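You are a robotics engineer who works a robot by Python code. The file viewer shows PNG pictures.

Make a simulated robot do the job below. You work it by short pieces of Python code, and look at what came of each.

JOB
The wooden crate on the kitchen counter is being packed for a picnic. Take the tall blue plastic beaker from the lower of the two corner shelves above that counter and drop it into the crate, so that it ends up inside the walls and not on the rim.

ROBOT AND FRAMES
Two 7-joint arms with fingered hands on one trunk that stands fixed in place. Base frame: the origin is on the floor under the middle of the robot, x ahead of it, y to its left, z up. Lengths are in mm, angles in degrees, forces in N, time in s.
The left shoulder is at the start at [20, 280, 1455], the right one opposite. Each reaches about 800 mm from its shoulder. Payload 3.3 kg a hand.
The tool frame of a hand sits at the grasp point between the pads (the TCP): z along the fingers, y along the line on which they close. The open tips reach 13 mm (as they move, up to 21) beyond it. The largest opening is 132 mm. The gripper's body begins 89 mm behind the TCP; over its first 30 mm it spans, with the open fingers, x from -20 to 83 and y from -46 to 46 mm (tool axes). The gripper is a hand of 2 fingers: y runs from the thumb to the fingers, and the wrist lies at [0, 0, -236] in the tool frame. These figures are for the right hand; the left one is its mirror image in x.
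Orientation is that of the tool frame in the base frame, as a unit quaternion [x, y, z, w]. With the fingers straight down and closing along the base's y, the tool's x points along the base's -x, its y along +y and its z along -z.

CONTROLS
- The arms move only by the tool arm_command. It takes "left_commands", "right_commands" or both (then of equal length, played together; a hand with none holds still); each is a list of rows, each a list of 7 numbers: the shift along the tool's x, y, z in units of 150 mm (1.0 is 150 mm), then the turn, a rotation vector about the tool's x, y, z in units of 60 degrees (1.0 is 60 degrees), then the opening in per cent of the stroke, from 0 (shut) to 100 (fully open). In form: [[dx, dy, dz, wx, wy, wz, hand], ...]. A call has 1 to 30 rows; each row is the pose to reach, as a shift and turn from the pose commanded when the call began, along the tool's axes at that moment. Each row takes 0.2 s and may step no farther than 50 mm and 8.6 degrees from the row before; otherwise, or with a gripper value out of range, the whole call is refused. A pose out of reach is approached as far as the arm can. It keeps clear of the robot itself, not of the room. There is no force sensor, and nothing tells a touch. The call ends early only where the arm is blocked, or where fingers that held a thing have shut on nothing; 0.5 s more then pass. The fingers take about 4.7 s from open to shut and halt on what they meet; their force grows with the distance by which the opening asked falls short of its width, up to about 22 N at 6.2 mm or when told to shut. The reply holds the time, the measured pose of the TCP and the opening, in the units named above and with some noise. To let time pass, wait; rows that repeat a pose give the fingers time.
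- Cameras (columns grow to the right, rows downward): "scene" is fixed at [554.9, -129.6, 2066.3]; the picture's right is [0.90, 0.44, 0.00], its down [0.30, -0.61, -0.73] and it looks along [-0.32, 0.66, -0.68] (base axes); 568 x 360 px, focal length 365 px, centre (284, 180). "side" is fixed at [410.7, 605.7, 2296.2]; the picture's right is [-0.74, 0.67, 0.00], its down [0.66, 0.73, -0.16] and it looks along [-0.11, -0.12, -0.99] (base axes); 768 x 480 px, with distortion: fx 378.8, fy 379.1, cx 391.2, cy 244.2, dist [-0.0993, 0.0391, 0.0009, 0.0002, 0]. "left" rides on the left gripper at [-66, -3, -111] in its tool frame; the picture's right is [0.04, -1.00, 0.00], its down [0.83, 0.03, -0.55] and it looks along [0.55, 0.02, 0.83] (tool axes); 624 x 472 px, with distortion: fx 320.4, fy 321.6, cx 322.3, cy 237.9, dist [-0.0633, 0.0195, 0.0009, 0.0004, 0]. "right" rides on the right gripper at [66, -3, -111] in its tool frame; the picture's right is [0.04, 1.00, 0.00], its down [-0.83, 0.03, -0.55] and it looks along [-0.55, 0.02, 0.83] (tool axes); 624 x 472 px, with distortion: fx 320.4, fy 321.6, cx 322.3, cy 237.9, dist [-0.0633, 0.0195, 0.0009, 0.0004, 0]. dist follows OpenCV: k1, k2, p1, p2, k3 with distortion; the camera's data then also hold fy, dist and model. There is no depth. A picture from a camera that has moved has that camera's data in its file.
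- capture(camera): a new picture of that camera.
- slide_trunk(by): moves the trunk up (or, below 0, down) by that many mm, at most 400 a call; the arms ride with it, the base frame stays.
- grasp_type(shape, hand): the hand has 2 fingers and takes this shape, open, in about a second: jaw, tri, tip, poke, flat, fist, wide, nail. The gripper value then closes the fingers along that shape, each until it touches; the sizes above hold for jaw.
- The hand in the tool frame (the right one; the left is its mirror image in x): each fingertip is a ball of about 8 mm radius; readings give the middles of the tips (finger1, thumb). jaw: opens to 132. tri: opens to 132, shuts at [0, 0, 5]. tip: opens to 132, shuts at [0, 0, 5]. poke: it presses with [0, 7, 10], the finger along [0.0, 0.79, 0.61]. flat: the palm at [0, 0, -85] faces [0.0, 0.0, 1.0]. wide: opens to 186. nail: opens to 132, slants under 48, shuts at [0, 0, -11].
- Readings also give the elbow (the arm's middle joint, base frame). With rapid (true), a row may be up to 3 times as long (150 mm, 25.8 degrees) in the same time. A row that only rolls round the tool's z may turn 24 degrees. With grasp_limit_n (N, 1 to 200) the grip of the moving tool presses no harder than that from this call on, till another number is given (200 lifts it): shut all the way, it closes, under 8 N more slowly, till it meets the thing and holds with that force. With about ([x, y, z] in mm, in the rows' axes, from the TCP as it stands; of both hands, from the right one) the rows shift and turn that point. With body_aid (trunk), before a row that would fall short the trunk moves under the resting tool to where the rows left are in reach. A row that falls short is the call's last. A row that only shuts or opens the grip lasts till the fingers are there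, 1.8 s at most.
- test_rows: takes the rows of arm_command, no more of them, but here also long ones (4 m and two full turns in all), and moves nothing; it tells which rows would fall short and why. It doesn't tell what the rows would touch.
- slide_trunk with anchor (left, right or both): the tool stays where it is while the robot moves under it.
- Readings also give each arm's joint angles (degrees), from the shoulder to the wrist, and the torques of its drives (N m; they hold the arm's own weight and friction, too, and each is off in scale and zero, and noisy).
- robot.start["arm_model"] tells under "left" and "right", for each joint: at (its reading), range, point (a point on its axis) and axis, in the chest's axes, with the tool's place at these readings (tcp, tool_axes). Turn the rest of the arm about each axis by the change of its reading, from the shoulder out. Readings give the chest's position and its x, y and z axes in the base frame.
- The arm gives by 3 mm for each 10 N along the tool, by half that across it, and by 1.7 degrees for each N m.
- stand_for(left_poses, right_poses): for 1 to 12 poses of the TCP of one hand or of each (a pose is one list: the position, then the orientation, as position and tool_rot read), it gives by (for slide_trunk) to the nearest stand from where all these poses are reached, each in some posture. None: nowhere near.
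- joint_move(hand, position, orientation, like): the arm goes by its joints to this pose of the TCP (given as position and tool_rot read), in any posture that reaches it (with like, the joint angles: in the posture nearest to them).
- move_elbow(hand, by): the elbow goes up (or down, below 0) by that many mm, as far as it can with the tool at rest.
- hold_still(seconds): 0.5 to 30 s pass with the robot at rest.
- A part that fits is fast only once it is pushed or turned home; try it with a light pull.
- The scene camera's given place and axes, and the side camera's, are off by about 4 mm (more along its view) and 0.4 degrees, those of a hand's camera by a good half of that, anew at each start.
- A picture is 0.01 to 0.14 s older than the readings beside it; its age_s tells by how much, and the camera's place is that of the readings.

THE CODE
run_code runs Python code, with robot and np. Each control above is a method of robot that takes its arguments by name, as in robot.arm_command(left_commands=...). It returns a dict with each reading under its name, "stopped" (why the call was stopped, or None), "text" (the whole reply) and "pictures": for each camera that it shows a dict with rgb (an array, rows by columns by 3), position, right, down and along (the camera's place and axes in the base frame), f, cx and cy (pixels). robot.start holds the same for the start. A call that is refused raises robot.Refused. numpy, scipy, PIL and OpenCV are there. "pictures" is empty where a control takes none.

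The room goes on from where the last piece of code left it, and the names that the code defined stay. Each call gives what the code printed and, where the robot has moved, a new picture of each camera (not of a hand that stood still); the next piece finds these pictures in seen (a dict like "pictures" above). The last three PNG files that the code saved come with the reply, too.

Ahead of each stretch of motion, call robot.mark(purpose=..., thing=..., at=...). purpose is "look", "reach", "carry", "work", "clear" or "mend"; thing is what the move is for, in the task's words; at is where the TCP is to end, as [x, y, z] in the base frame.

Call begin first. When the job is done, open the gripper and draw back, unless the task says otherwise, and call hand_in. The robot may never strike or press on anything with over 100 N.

Request:
begin()

```text
The code runs in /workdir/runs/start0.
clock: 0.0
left_position: [133.3, 616.4, 1377.2]
left_tool_rot: [0.0, 1.0, -0.001, -0.001]
left_finger_gap: 132.0
left_shape: jaw
left_fingertips: [[-0.1, 74.4, 4.9], [0.7, -75.7, 5.2]]
left_joint angles: [142.4, 18.7, 71.8, 97.9, 77.0, 47.4, -130.5]
left_joint torques: [6.8, -6.05, -2.85, -3.4, 0.06, 0.0, -0.03]
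left_elbow: [176.5, 400.1, 1671.9]
right_position: [281.5, 45.0, 1536.4]
right_tool_rot: [0.0, 1.0, 0.0, -0.001]
right_finger_gap: 131.9
right_shape: jaw
right_fingertips: [[0.3, 74.0, 5.4], [-0.3, -74.2, 4.7]]
right_joint angles: [159.7, -18.0, -131.9, 54.0, 21.7, 100.0, 161.9]
right_joint torques: [7.01, 8.78, 0.35, -4.59, 0.05, 0.04, 0.02]
right_elbow: [133.0, -171.8, 1702.2]
trunk travel left (down, up): [-736.0, 25.0]
chest position: [2.8, 3.7, 1453.3]
chest axes: [[1.0, 0.0, -0.0022], [0.0, 1.0, -0.0025], [0.0022, 0.0025, 1.0]]
at 0 s; pictures: scene, right, left, side
```

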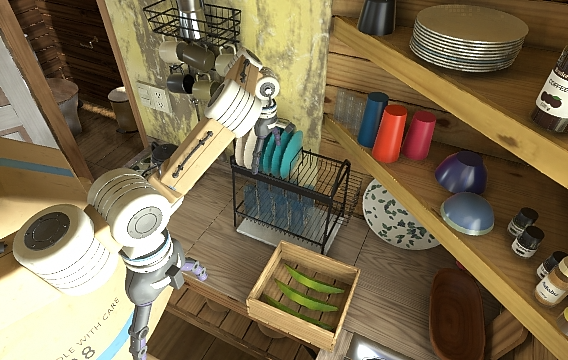

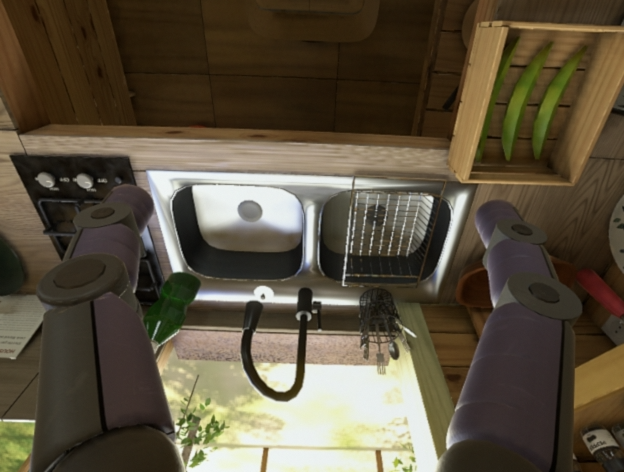

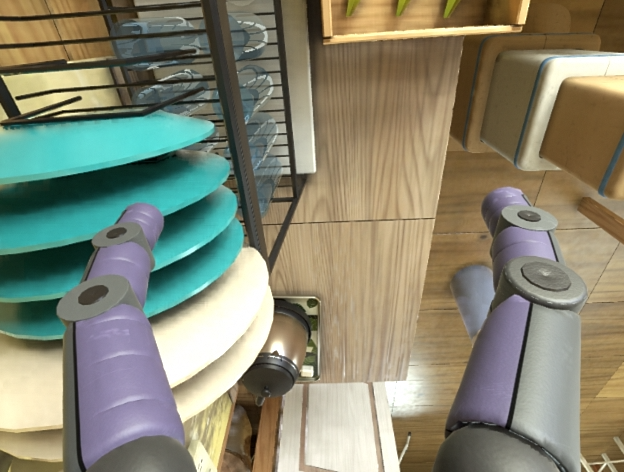

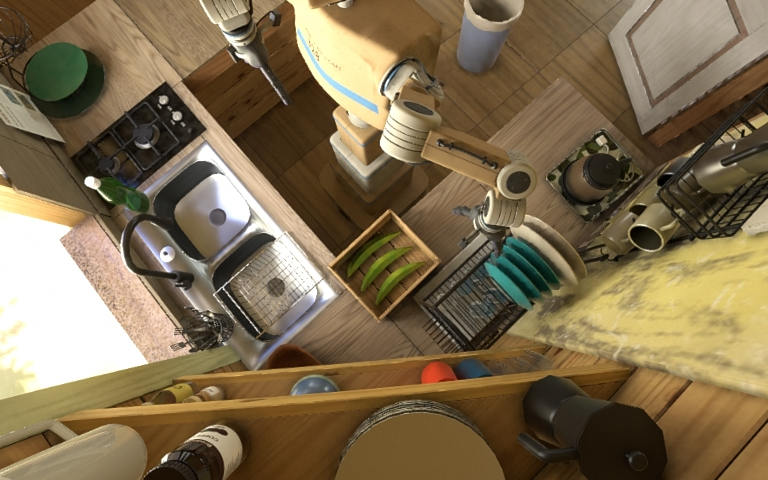

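```python
from PIL import Image
import cv2, json
S=robot.start
print(S.keys())
print(S['arm_model'])
P=S['pictures']
for k,v in P.items():
    print(k,{a:(b if a!='rgb' else b.shape) for a,b in v.items()})
def crop(p,box,sc,name):
    im=Image.fromarray(p['rgb']).crop(box); im=im.resize((im.width*sc,im.height*sc),Image.BICUBIC); im.save(name)
crop(P['scene'],(310,60,470,200),7,'a.png')
crop(P['side'],(390,320,590,420),6,'b.png')
crop(P['scene'],(0,0,568,360),2,'c.png')
```

```text
dict_keys(['stopped', 'text', 'clock', 'left_position', 'left_tool_rot', 'left_finger_gap', 'left_shape', 'left_fingertips', 'left_joint angles', 'left_joint torques', 'left_elbow', 'right_position', 'right_tool_rot', 'right_finger_gap', 'right_shape', 'right_fingertips', 'right_joint angles', 'right_joint torques', 'right_elbow', 'trunk travel left (down, up)', 'chest position', 'chest axes', 'pictures', 'arm_model'])
{'left': {'at': [142.4, 18.65, 71.77, 97.85, 77.05, 47.4, -130.54], 'range': [[-66.0, 170.0], [-23.0, 147.0], [-147.0, 147.0], [2.0, 144.0], [-84.0, 84.0], [-115.0, 115.0], [-172.0, 172.0]], 'point': [[16.8, 210.5, 1.5], [16.8, 276.5, 1.6], [67.2, 304.3, 67.4], [172.4, 394.6, 219.5], [86.3, 575.0, 210.5], [126.1, 609.0, 162.8], [126.3, 609.1, 107.8]], 'axis': [[0.0, -1.0, -0.0025], [-0.7936, -0.0015, 0.6084], [-0.5764, -0.3179, -0.7528], [-0.693, -0.298, 0.6565], [-0.5119, -0.4379, -0.7391], [-0.6501, 0.7598, 0.0001], [-0.0033, -0.0029, 1.0]], 'slides': [False, False, False, False, False, False, False], 'tcp': [126.9, 609.6, -73.5], 'tool_axes': [[-1.0, -0.0001, -0.0033], [-0.0001, 1.0, 0.0029], [0.0033, 0.0029, -1.0]]}, 'right': {'at': [159.73, -18.01, -131.86, 53.99, 21.7, 99.96, 161.9], 'range': [[-66.0, 170.0], [-23.0, 147.0], [-147.0, 147.0], [2.0, 144.0], [-84.0, 84.0], [-115.0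, 115.0], [-172.0, 172.0]], 'point': [[16.8, -217.8, 0.4], [16.8, -283.9, 0.2], [45.4, -257.1, 78.3], [127.7, -174.4, 247.9], [251.8, -29.8, 308.6], [273.5, 36.4, 321.2], [273.6, 36.6, 266.2]], 'axis': [[0.0, -1.0, -0.0025], [0.9388, 0.0009, -0.3444], [0.3275, 0.307, 0.8936], [-0.7703, 0.6345, 0.0644], [-0.0568, -0.1688, 0.984], [-0.9505, 0.3106, -0.0016], [0.0031, 0.0044, -1.0]], 'slides': [False, False, False, False, False, False, False], 'tcp': [274.2, 37.4, 84.9], 'tool_axes': [[-1.0, 0.0, -0.0031], [-0.0001, 1.0, 0.0044], [0.0031, 0.0044, -1.0]]}}
scene {'position': array([ 554.9, -129.6, 2066.3]), 'right': array([0.8979, 0.4401, 0.    ]), 'down': array([ 0.299 , -0.61  , -0.7339]), 'along': array([-0.323 ,  0.659 , -0.6793]), 'f': 364.6, 'cx': 284.0, 'cy': 180.0, 'age_s': 0.026, 'rgb': (360, 568, 3)}
right {'position': array([ 215.1,   42.5, 1647.8]), 'right': array([-0.0407,  0.9992, -0.0011]), 'down': array([0.833 , 0.0345, 0.5522]), 'along': array([ 0.5518,  0.0216, -0.8337]), 'f': 320.4, 'cx': 322.3, 'cy': 237.9, 'fy': 321.6, 'dist': array([-0.0633,  0.0195,  0.0009,  0.0004,  0.    ]), 'model': 'radial', 'age_s': 0.045, 'rgb': (472, 624, 3)}
left {'position': array([ 198.8,  613.5, 1486.3]), 'right': array([-0.0411, -0.9992,  0.0022]), 'down': array([-0.8317,  0.0355,  0.5541]), 'along': array([-0.5537,  0.0209, -0.8325]), 'f': 320.4, 'cx': 322.3, 'cy': 237.9, 'fy': 321.6, 'dist': array([-0.0633,  0.0195,  0.0009,  0.0004,  0.    ]), 'model': 'radial', 'age_s': 0.026, 'rgb': (472, 624, 3)}
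side {'position': array([ 410.7,  605.7, 2296.2]), 'right': array([-0.7432,  0.6691,  0.    ]), 'down': array([ 0.6607,  0.7338, -0.1584]), 'along': array([-0.106 , -0.1177, -0.9874]), 'f': 378.8, 'cx': 391.2, 'cy': 244.2, 'fy': 379.1, 'dist': array([-0.0993,  0.0391,  0.0009,  0.0002,  0.    ]), 'model': 'radial', 'age_s': 0.045, 'rgb': (480, 768, 3)}
at 0 s; pictures: a.png, b.png, c.png
```

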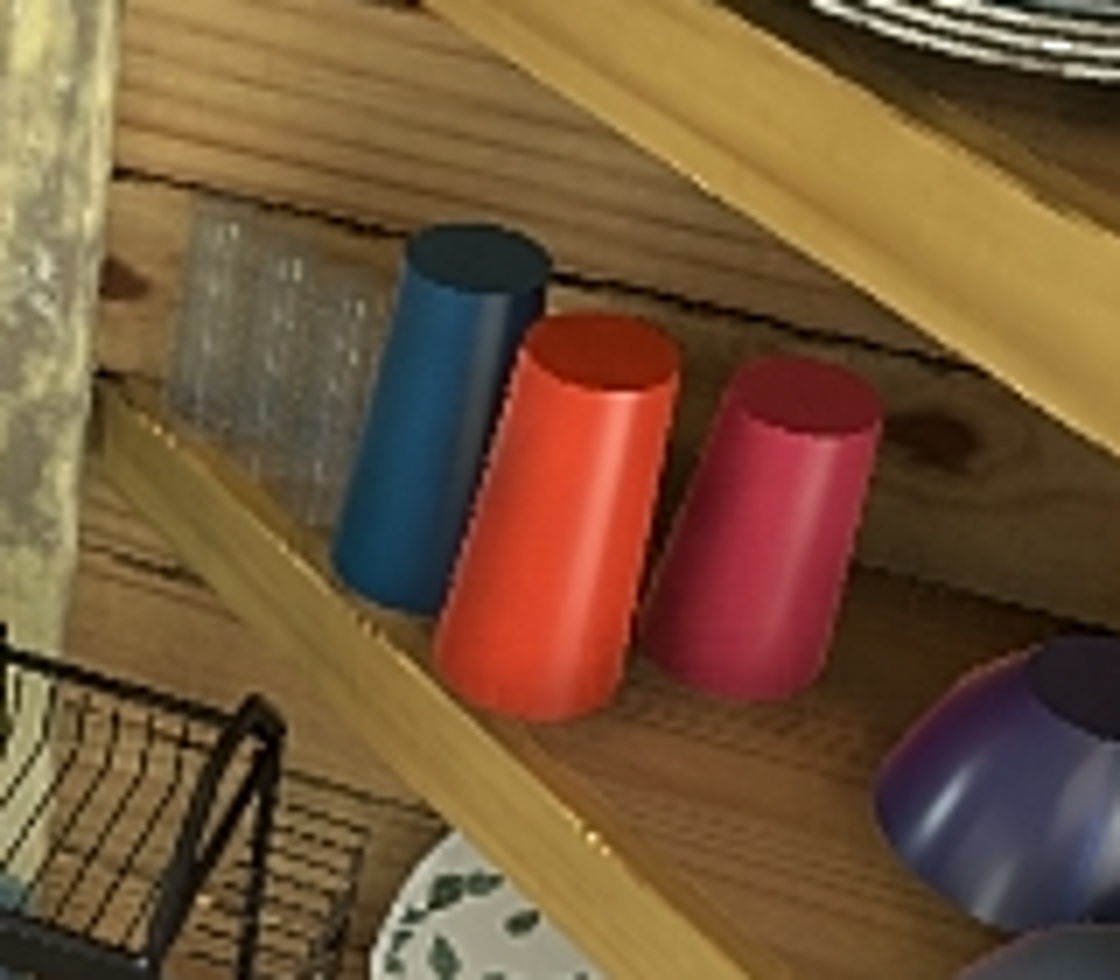

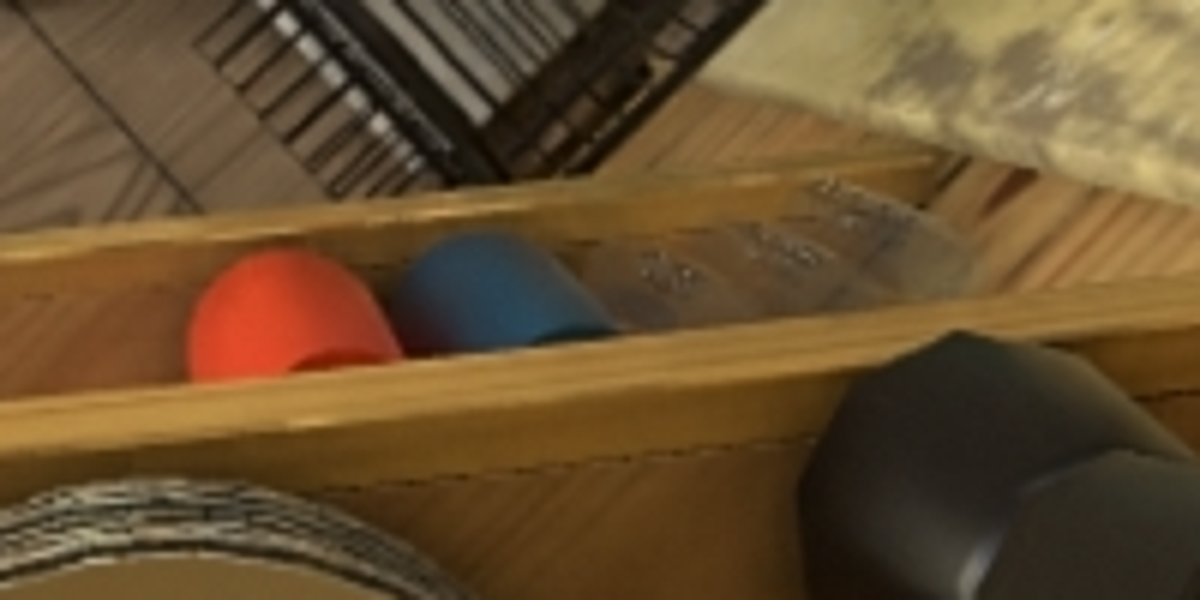

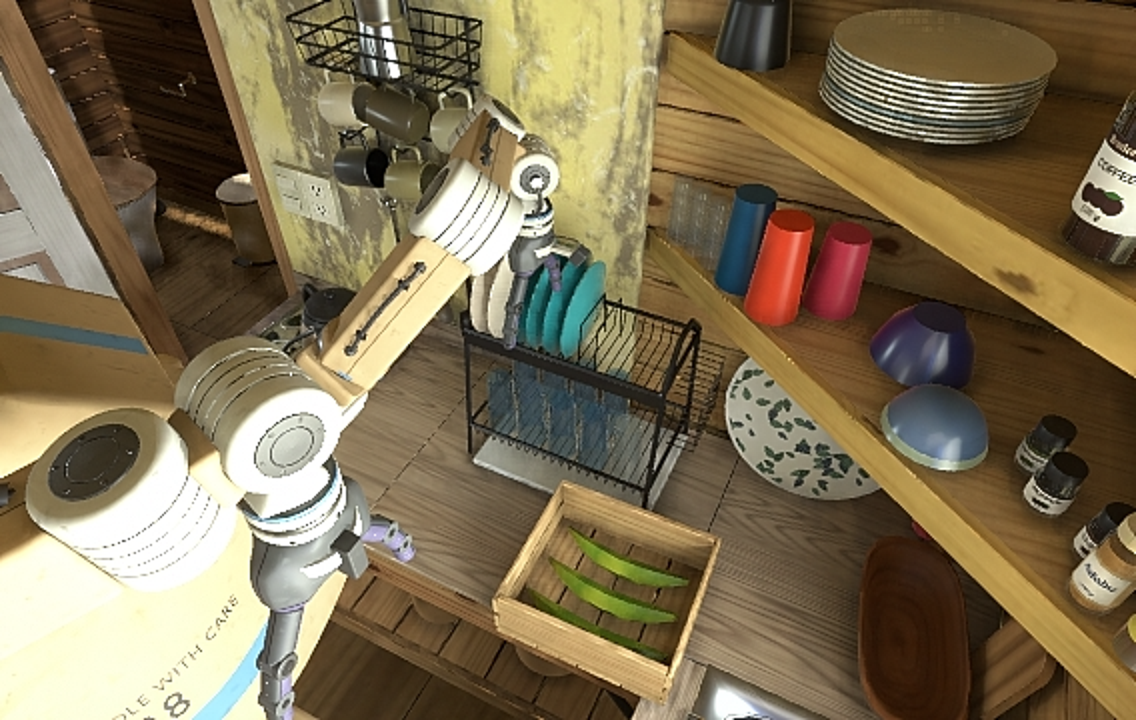

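```python
from scipy.spatial.transform import Rotation as Rot
from scipy.optimize import least_squares
np.set_printoptions(precision=1,suppress=True)
def KD(p):
    K=np.array([[p['f'],0,p['cx']],[0,p.get('fy',p['f']),p['cy']],[0,0,1.]]); return K,np.array(p.get('dist',np.zeros(5)),float)
def RM(p):
    M=np.array([p['right'],p['down'],p['along']],float); u,s,vt=np.linalg.svd(M); return u@vt
def ray(p,uv):
    K,D=KD(p); x=cv2.undistortPointsIter(np.array([[uv]],float),K,D,None,None,(3,50,1e-9))[0,0]
    d=RM(p).T@np.array([x[0],x[1],1]); return np.array(p['position'],float),d/np.linalg.norm(d)
def proj(p,X):
    X=np.atleast_2d(np.array(X,float)); K,D=KD(p); c=(X-p['position'])@RM(p).T
    return cv2.projectPoints(c,np.zeros(3),np.zeros(3),K,D)[0][:,0]
def tri(*obs):
    A=np.zeros((3,3));b=np.zeros(3);rs=[ray(p,uv) for p,uv in obs]
    for o,d in rs:
        M=np.eye(3)-np.outer(d,d);A+=M;b+=M@o
    X=np.linalg.solve(A,b); return X,[round(float(np.linalg.norm(np.cross(X-o,d))),1) for o,d in rs]
def onz(p,uv,z):
    o,d=ray(p,uv); return o+d*(z-o[2])/d[2]
def avg(cam,n=8):
    ps=[robot.capture(camera=cam)['pictures'][cam] for i in range(n)]
    p=dict(ps[-1]); p['rgb']=np.mean([q['rgb'] for q in ps],0).round().astype(np.uint8); return p
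sc=avg('scene');sd=avg('side')
crop(sc,(235,230,375,360),7,'a.png')
crop(sd,(320,200,450,330),7,'b.png')
crop(sd,(0,0,768,480),2,'c.png')
```

```text
at 0 s; pictures: a.png, b.png, c.png
```

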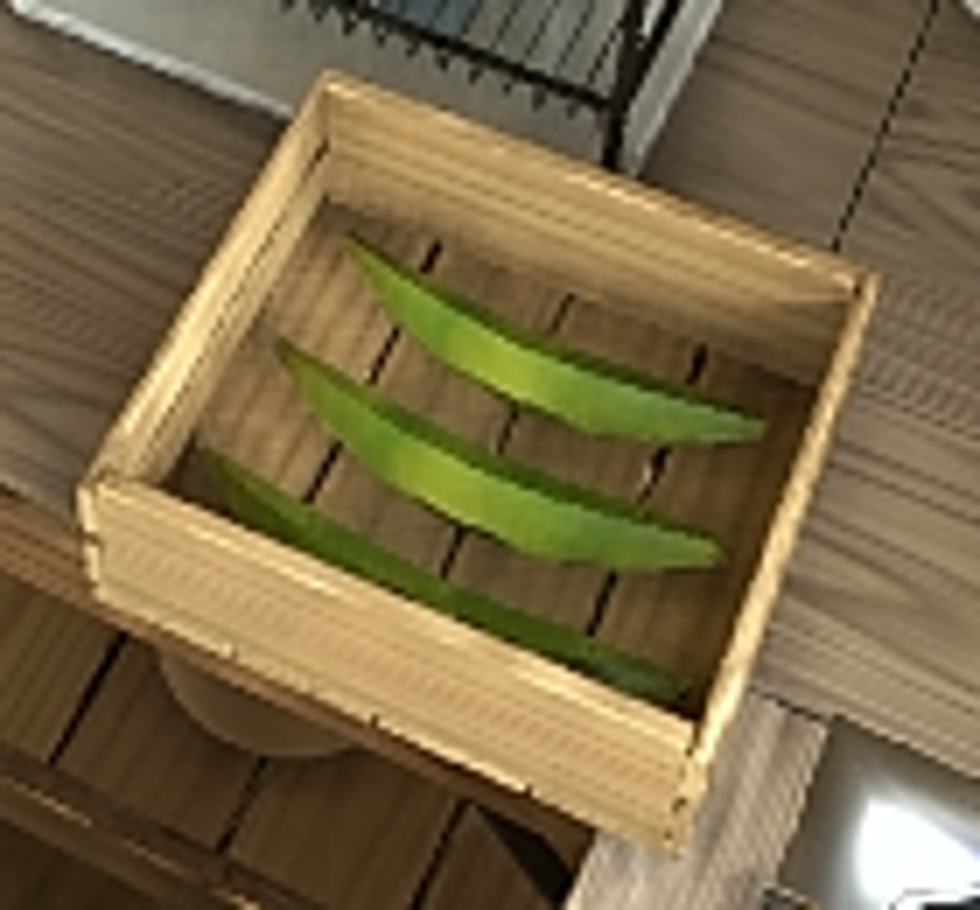

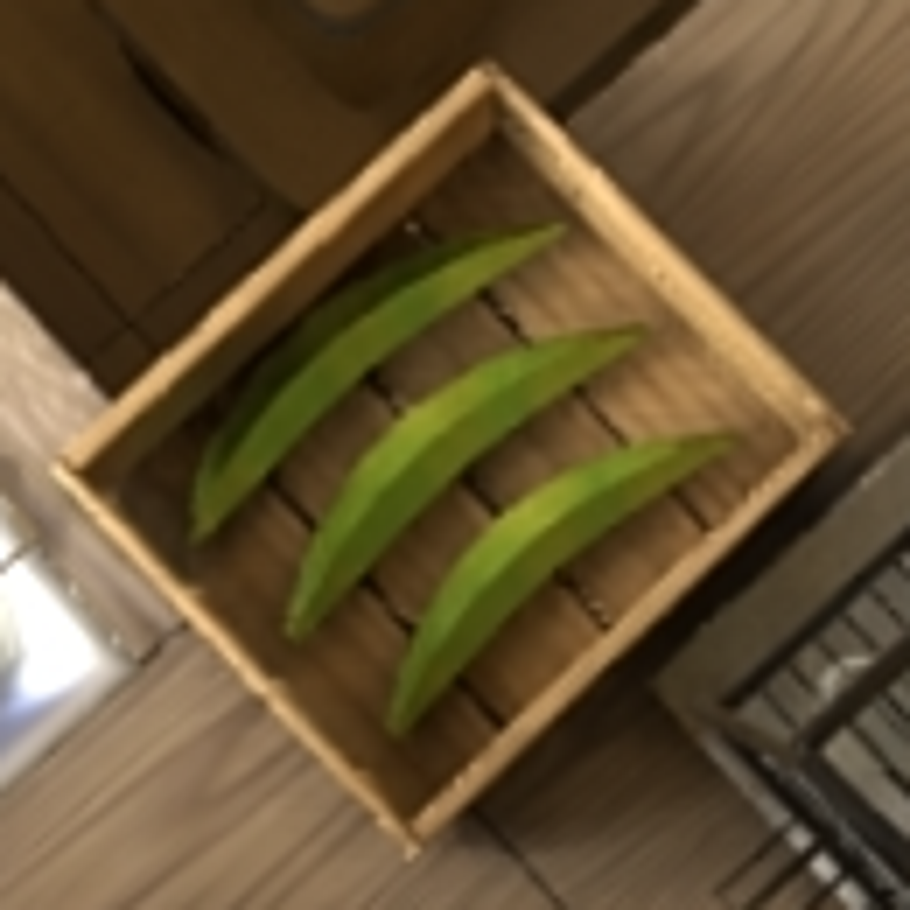

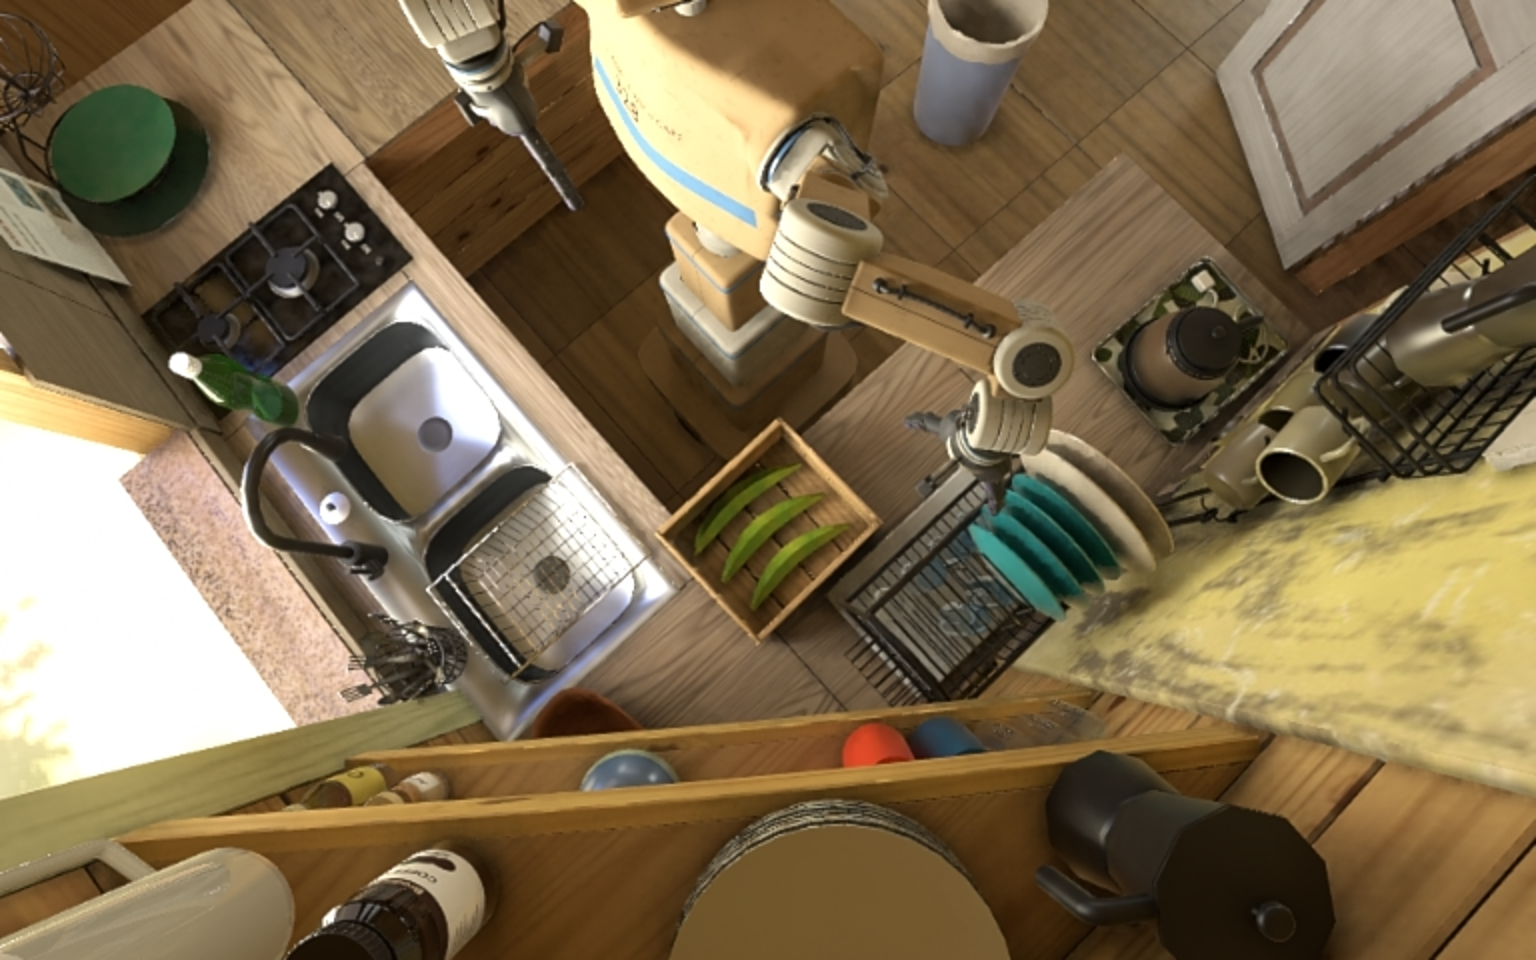

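```python
def cp(box,s,u,v): return (box[0]+u/s,box[1]+v/s)
A=lambda u,v:(sc,cp((235,230),7,u,v)); B=lambda u,v:(sd,cp((320,200),7,u,v))
pr=P['right'];pl=P['left']
for n,o in dict(c1=[A(80,478),B(487,62)],c2=[A(325,70),B(850,428)],c3=[A(880,275),B(412,856)],c4=[A(708,760),B(52,468)],
   p1a=[A(343,232),B(742,438)],p1b=[A(768,430),B(396,738)],p2a=[A(273,337),B(650,328)],p2b=[A(724,556),B(293,641)]).items():
    print(n,*tri(*o))
print(tri(A(708,760),B(52,468),(pr,(466,183))),tri(A(880,275),B(412,856),(pr,(574,184))),tri(A(80,478),B(487,62),(pr,(502,21))))
crop(sc,(315,80,445,190),9,'a.png')
crop(sd,(405,330,565,410),8,'b.png')
crop(sc,(310,0,568,360),4,'c.png')
```

```text
c1 [ 188.7  353.2 1002.2] [3.2, 3.2]
c2 [ 182.   610.8 1000. ] [0.4, 0.4]
c3 [479.9 621.  995.9] [0.8, 0.8]
c4 [486.7 361.4 993.2] [1.2, 1.2]
p1a [211.2 576.6 916.8] [2.3, 2.3]
p1b [450.5 571.4 906.2] [1.0, 1.0]
p2a [208.1 501.7 920.3] [2.4, 2.4]
p2b [455.4 497.9 906.8] [2.8, 2.8]
(array([ 486.1,  363.4, 1000.9]), [5.2, 1.5, 5.6]) (array([478.9, 621.8, 995.2]), [0.4, 1.9, 2.2]) (array([186.5, 352.9, 997.6]), [2.9, 4.5, 2.7])
at 0 s; pictures: a.png, b.png, c.png
```

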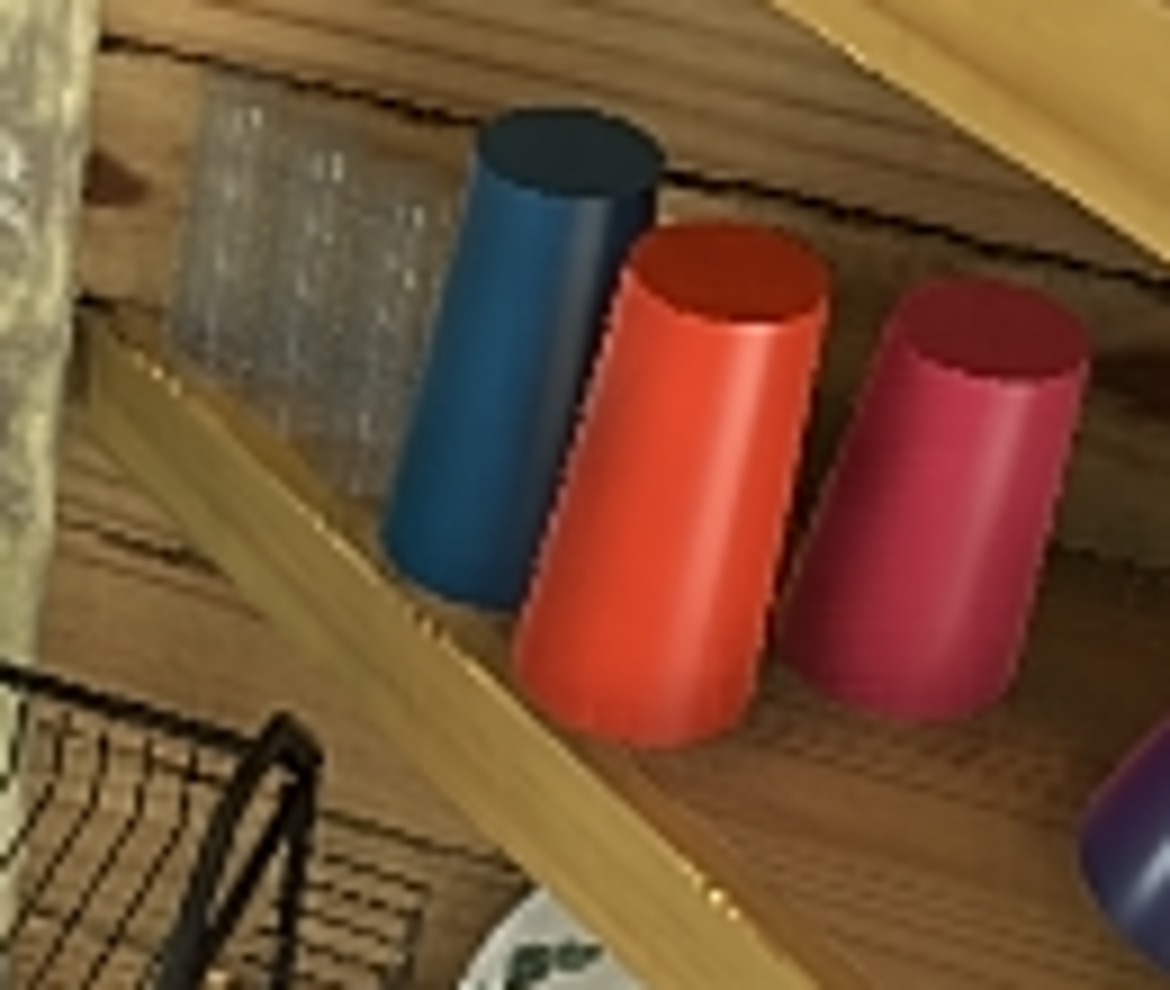

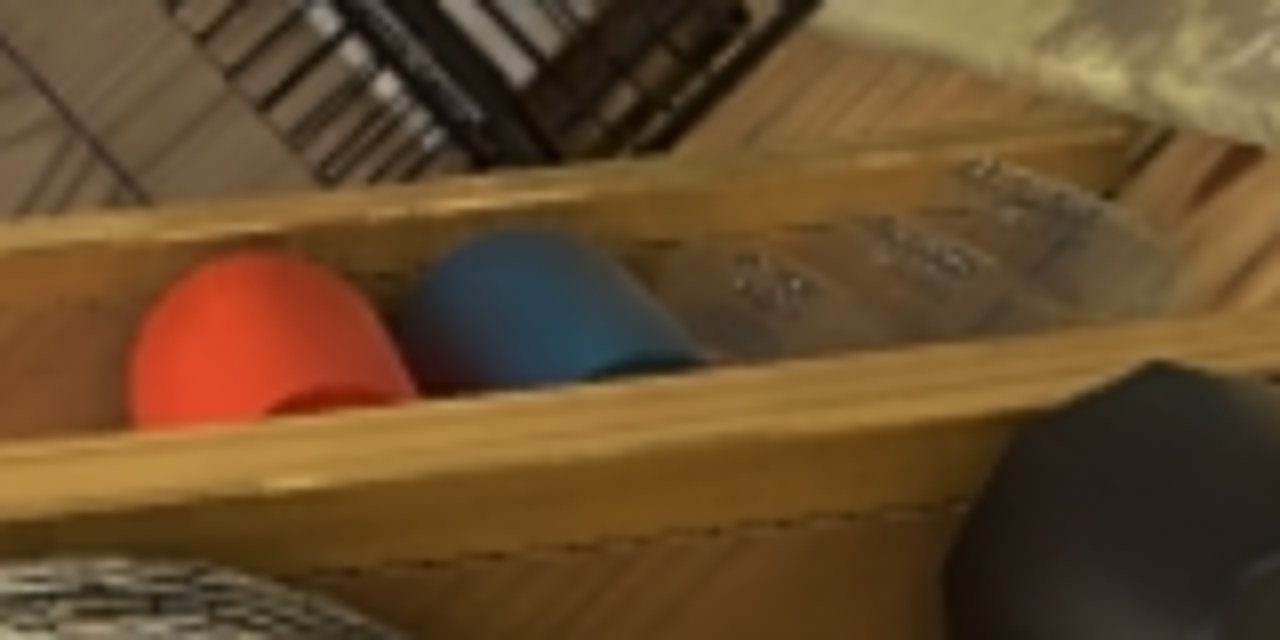

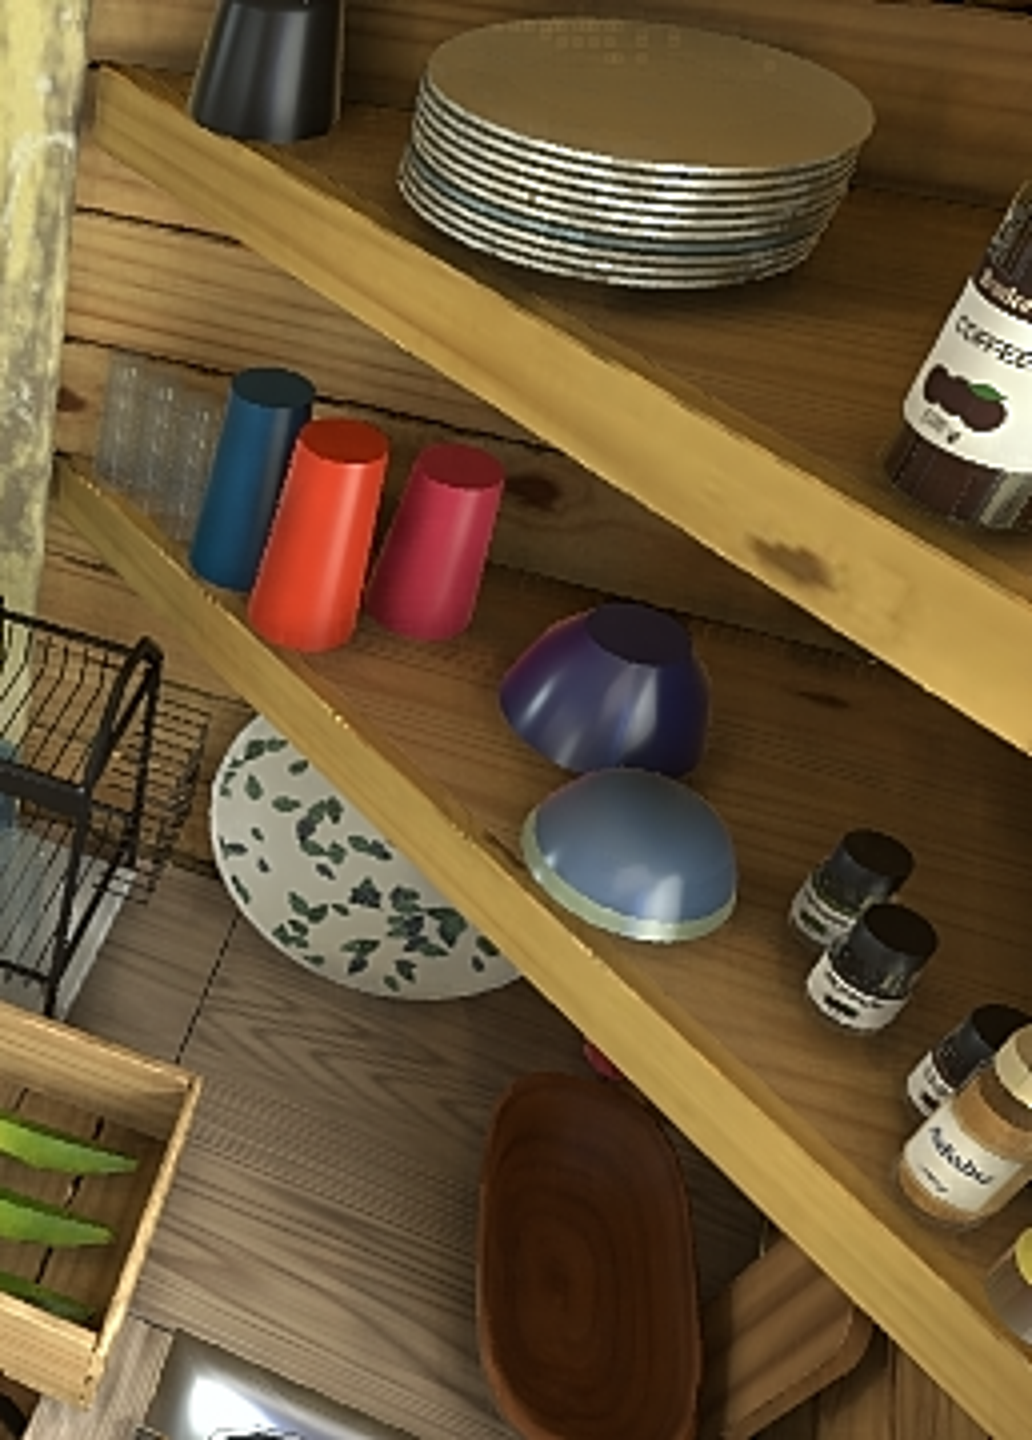

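```python
A=lambda u,v:cp((315,80),9,u,v); B=lambda u,v:cp((405,330),8,u,v); C=lambda u,v:cp((310,0),4,u,v)
def plane(p,a,b):
    o,d1=ray(p,a);_,d2=ray(p,b);n=np.cross(d1,d2);n/=np.linalg.norm(n);return n,n@o
def hit(p,uv,pl_):
    o,d=ray(p,uv);n,c=pl_;return o+d*(c-n@o)/(n@d)
# lower shelf top front edge
pl1=plane(sc,A(160,372),C(590,953))
print('lower top front',[hit(sd,B(*q),pl1) for q in [(10,245),(440,208),(880,160)]])
pl1b=plane(sc,A(92,405),C(810,1240))
print('lower bottom front',[hit(sd,B(*q),pl1b) for q in [(10,220),(440,176),(880,135)]])
pl2=plane(sc,C(105,68),C(1030,620))
print('upper top front',[hit(sd,B(*q),pl2) for q in [(10,510),(310,485),(880,400),(1270,350)]])
pl2b=plane(sc,C(100,137),C(1030,755))
print('upper bottom front',[hit(sd,B(*q),pl2b) for q in [(10,442),(420,400),(880,352),(1270,312)]])
def circ(c,z,r,n=360):
    t=np.linspace(0,2*np.pi,n);return np.c_[c[0]+r*np.cos(t),c[1]+r*np.sin(t),np.full(n,z)]
def sdist(poly,pts):
    h=cv2.convexHull(poly.astype(np.float32));return [cv2.pointPolygonTest(h,(float(a),float(b)),True) for a,b in pts]
obs={'blue':[(sc,'top',[A(*q) for q in [(473,148),(500,118),(560,106),(620,117),(665,158),(640,188),(580,197),(510,183)]]),
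 (sc,'sil',[A(*q) for q in [(452,250),(418,400),(385,535),(400,572),(440,597),(490,610),(657,205)]]),
 (sd,'sil',[B(*q) for q in [(402,320),(425,272),(470,240),(525,228),(580,242),(630,285),(690,345)]]),
 (sd,'top',[B(*q) for q in [(590,376),(625,360),(665,354)]])],
 'red':[(sc,'top',[A(*q) for q in [(625,268),(655,230),(720,219),(785,233),(829,280),(800,315),(740,323),(665,306)]]),
 (sc,'sil',[A(*q) for q in [(590,390),(550,535),(514,665),(535,712),(590,738),(650,747),(710,735),(752,695),(778,560),(805,420)]]),
 (sd,'sil',[B(*q) for q in [(132,400),(140,335),(185,278),(255,250),(320,268),(365,315),(405,375)]]),
 (sd,'top',[B(*q) for q in [(268,412),(300,394),(345,386),(385,392)]])],
 'pink':[(sc,'top',[A(*q) for q in [(890,322),(920,288),(980,278),(1045,292),(1090,340),(1060,372),(1000,379),(925,360)]]),
 (sc,'sil',[A(*q) for q in [(850,435),(810,550),(782,645),(805,690),(860,715),(920,722),(975,708),(1015,670),(1045,545),(1070,440)]])]}
names=list(obs)
def res(x):
    z0=x[0];r=[]
    for i,n in enumerate(names):
        cx,cy,h,r0,r1=x[1+5*i:6+5*i]
        for p,k,pts in obs[n]:
            top=proj(p,circ((cx,cy),z0+h,r1));bot=proj(p,circ((cx,cy),z0,r0))
            r+=sdist(top if k=='top' else np.vstack([top,bot]),pts)
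    return np.array(r)
x0=[1330]
for q in [(570,150),(727,270),(990,328)]:
    x0+=list(onz(sc,A(*q),1490)[:2])+[160,42,30]
f=least_squares(res,x0,diff_step=None,jac=lambda x:np.array([(res(x+0.2*e)-res(x-0.2*e))/0.4 for e in np.eye(len(x))]).T)
print(f.x[0],f.x[1:].reshape(3,5),np.std(f.fun))
```

```text
lower top front [array([ 473.6,  730.3, 1349.6]), array([ 369. ,  810.7, 1348.9]), array([ 259.1,  892.2, 1350.9])]
lower bottom front [array([ 471.2,  730.2, 1306.4]), array([ 360.5,  811.8, 1310.1]), array([ 247.1,  898.8, 1310.6])]
upper top front [array([ 485.2,  723.4, 1686.2]), array([ 438.8,  759.2, 1686.5]), array([ 345.6,  822.2, 1691.3]), array([ 282.2,  868.2, 1693. ])]
upper bottom front [array([ 481.9,  722.6, 1636.7]), array([ 412. ,  774.1, 1638.8]), array([ 333.3,  833.2, 1640.5]), array([ 265.6,  885.1, 1641.4])]
1346.5458470544936 [[381.8 862.  163.2  39.3  30.5]
 [446.3 813.8 162.2  40.5  31.1]
 [526.1 865.5 133.2  39.4  30.9]] 0.3007293485116587
at 0 s; pictures: none, as the robot has not moved
```

```python
fit=f.x.copy()
sc=avg('scene',24)
def cropc(p,box,s,name,lo,hi):
    a=np.clip((p['rgb'].astype(float)-lo)/(hi-lo),0,1)*255
    crop({'rgb':a.astype(np.uint8)},box,s,name)
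cropc(sc,(320,75,390,150),14,'a.png',40,150)
crop(sc,(135,0,355,200),5,'b.png')
crop(sd,(470,90,768,380),4,'c.png')
print(onz(sc,A(85,318),1348),onz(sd,B(1130,130),1348),onz(sc,C(97,63),1690),onz(sc,A(1100,562),1347))
```

```text
[ 193.3  937.8 1348. ] [ 194.3  940.5 1348. ] [ 194.5  943.6 1690. ] [ 583.   950.8 1347. ]
at 0 s; pictures: a.png, b.png, c.png
```

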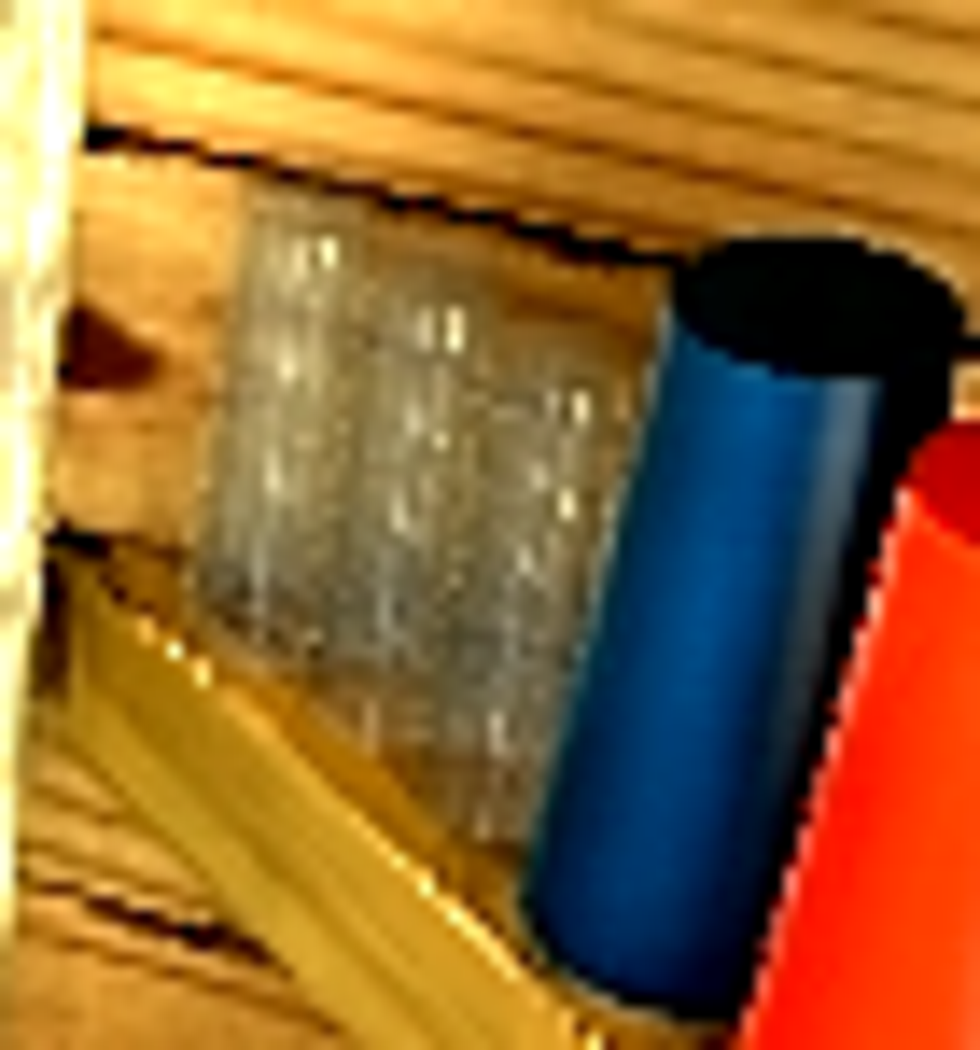

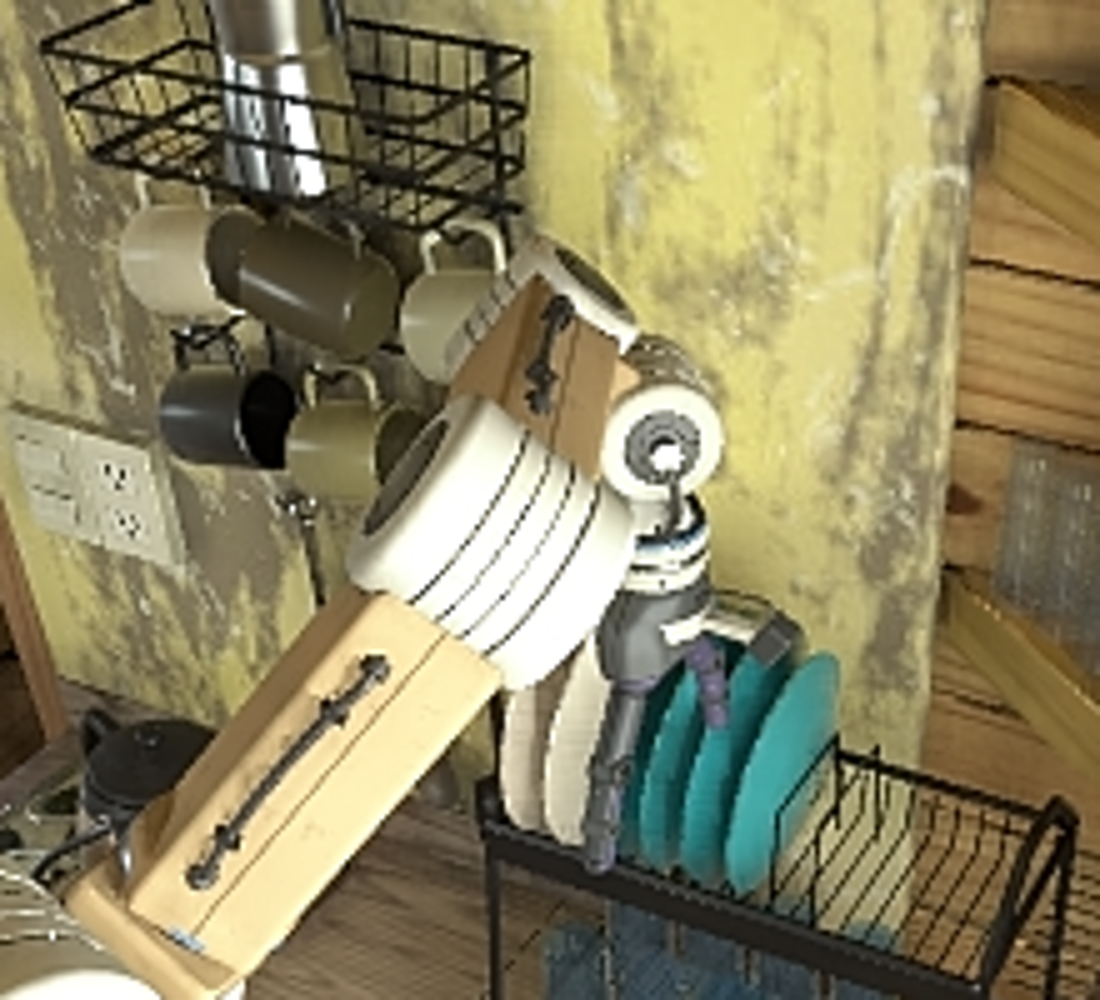

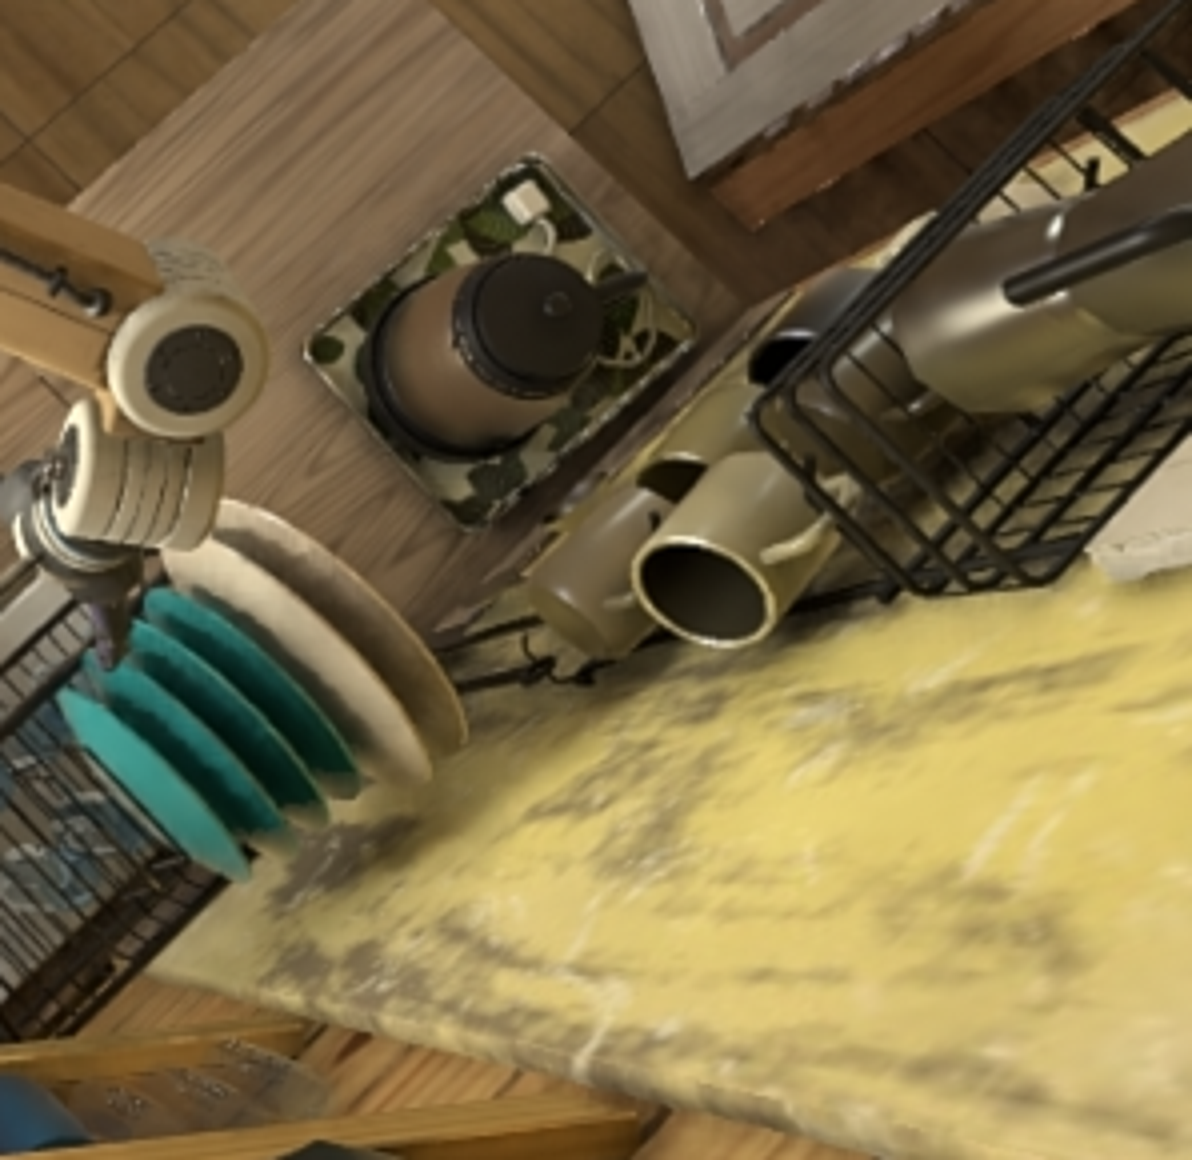

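```python
D=lambda u,v:cp((320,75),14,u,v); E=lambda u,v:cp((135,0),5,u,v); F=lambda u,v:cp((470,90),4,u,v)
print('basket front right',tri((sc,E(395,100)),(sd,F(752,410))))
print('basket back right',tri((sc,E(527,52)),(sd,F(1050,582))))
print('rack back corner',tri((sc,E(1072,825)),(sd,(468,358))))
print('yellow wall edge',[hit(sd,F(*q),plane(sc,E(985,20),E(915,850))) for q in [(160,975),(580,1075),(850,1150)]])
for b,t in [((255,605),(300,215)),((370,705),(425,285)),((495,800),(555,365))]:
    g=onz(sc,D(*b),1347); o,d=ray(sc,D(*t)); s=(g[:2]-o[:2])@d[:2]/(d[:2]@d[:2]); print('glass',g,o+s*d)
print([onz(sd,B(*q),1347) for q in [(680,290),(820,260),(950,220)]])
print('plates', tri((sc,E(790,690)),(sd,F(185,770))), tri((sc,E(740,890)),(sd,F(60,692)),(pl,(215,128))))
AM=S['arm_model']['left']
def fk(q,R_):
    T=np.eye(4);pts=[]
    for i in range(7):
        p=np.array(AM['point'][i]);a=np.array(AM['axis'][i]);a=a/np.linalg.norm(a)
        pts.append(T[:3,:3]@p+T[:3,3])
        M=np.eye(4);M[:3,:3]=Rot.from_rotvec(a*np.radians(q[i]-AM['at'][i])).as_matrix();M[:3,3]=p-M[:3,:3]@p;T=T@M
    Cx=np.array(R_['chest axes']).T;c=np.array(R_['chest position'])
    return Cx@(T[:3,:3]@AM['tcp']+T[:3,3])+c, Cx@T[:3,:3]@np.array(AM['tool_axes']).T, np.array(pts)@Cx.T+c
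print(fk(S['left_joint angles'],S))
def ori(az,pitch,roll=0):
    a,p=np.radians([az,pitch]);z=np.array([np.cos(a)*np.cos(p),np.sin(a)*np.cos(p),-np.sin(p)]);y=np.array([-np.sin(a),np.cos(a),0])
    return Rot.from_matrix(np.c_[np.cross(y,z),y,z])*Rot.from_euler('z',roll,degrees=True)
def row(p0,R0,p,R,g): return [*map(float,R0.inv().apply(np.array(p)-p0)/150),*map(float,np.degrees((R0.inv()*R).as_rotvec())/60),float(g)]
p0=np.array(S['left_position']);R0=Rot.from_quat(S['left_tool_rot'])
for az in (15,25,35,45):
  for pit in (15,30):
    R=ori(az,pit);g=np.array([382,862,1488.]);pre=g-110*R.apply([0,0,1])
    r=robot.test_rows(left_commands=[row(p0,R0,pre,R,70),row(p0,R0,g,R,70)])
    print(az,pit,r['text'])
```

```text
basket front right (array([ -95.3,  774.5, 1675.4]), [21.3, 21.3])
basket back right (array([-123.3,  929.1, 1664.7]), [0.9, 0.9])
rack back corner (array([ 341.3,  852.4, 1232.8]), [10.3, 10.3])
yellow wall edge [array([ 187.9,  933.3, 1056.1]), array([ 187.7,  934.3, 1644.6]), array([ 183.2,  947.3, 1784. ])]
glass [ 243.6  943.4 1347. ] [ 243.3  943.3 1456.9]
glass [ 284.5  913.7 1347. ] [ 283.7  913.5 1463.5]
glass [ 324.8  888.6 1347. ] [ 322.6  888.1 1466.1]
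[array([ 331.3,  879.2, 1347. ]), array([ 293.2,  902.3, 1347. ]), array([ 255. ,  921.4, 1347. ])]
plates (array([ 139.8,  779.1, 1336.1]), [3.3, 3.3]) (array([ 135.9,  701.8, 1218.2]), [7.5, 5.9, 3.6])
(array([ 129.3,  613. , 1377.5]), array([[-1., -0.,  0.],
       [-0.,  1., -0.],
       [-0., -0., -1.]]), array([[  19.6,  214.2, 1454.2],
       [  19.6,  280.2, 1454.2],
       [  70.1,  308.2, 1519.8],
       [ 175.6,  399.1, 1671.3],
       [  89.4,  579.4, 1661.8],
       [ 129. ,  613.3, 1613.8],
       [ 129.1,  613.2, 1558.8]]))
15 15 left hand would fall short: row 1, 2 (row 1: joint 1, 5 at its end (1 is at the shoulder); short by 154.0 mm and 40.0 degrees; another posture of the arm reaches the last pose; with body_aid the robot looks for a place from which the rows are in reach)
left fingertips at the last pose, as now bent (base frame): [[365.0, 933.0, 1488.0], [404.0, 789.0, 1488.0]]
15 30 left hand would fall short: row 1, 2 (row 1: joint 1, 5 at its end (1 is at the shoulder); short by 174.0 mm and 34.0 degrees; no clear posture reaches the last pose from here; it does with the tool turned by [8.0, -9.0, 9.0] degrees about the base axes; with body_aid the robot looks for a place from which the rows are in reach)
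left fingertips at the last pose, as now bent (base frame): [[365.0, 933.0, 1486.0], [404.0, 789.0, 1486.0]]
25 15 every row is in reach
left fingertips at the last pose, as now bent (base frame): [[353.0, 930.0, 1488.0], [416.0, 795.0, 1488.0]]
25 30 every row is in reach
left fingertips at the last pose, as now bent (base frame): [[353.0, 929.0, 1486.0], [416.0, 794.0, 1486.0]]
35 15 every row is in reach
left fingertips at the last pose, as now bent (base frame): [[341.0, 924.0, 1488.0], [427.0, 802.0, 1488.0]]
35 30 every row is in reach
left fingertips at the last pose, as now bent (base frame): [[341.0, 924.0, 1486.0], [426.0, 802.0, 1486.0]]
45 15 every row is in reach
left fingertips at the last pose, as now bent (base frame): [[331.0, 916.0, 1487.0], [436.0, 811.0, 1488.0]]
45 30 every row is in reach
left fingertips at the last pose, as now bent (base frame): [[331.0, 916.0, 1486.0], [436.0, 811.0, 1486.0]]
at 0 s; pictures: scene, side
```

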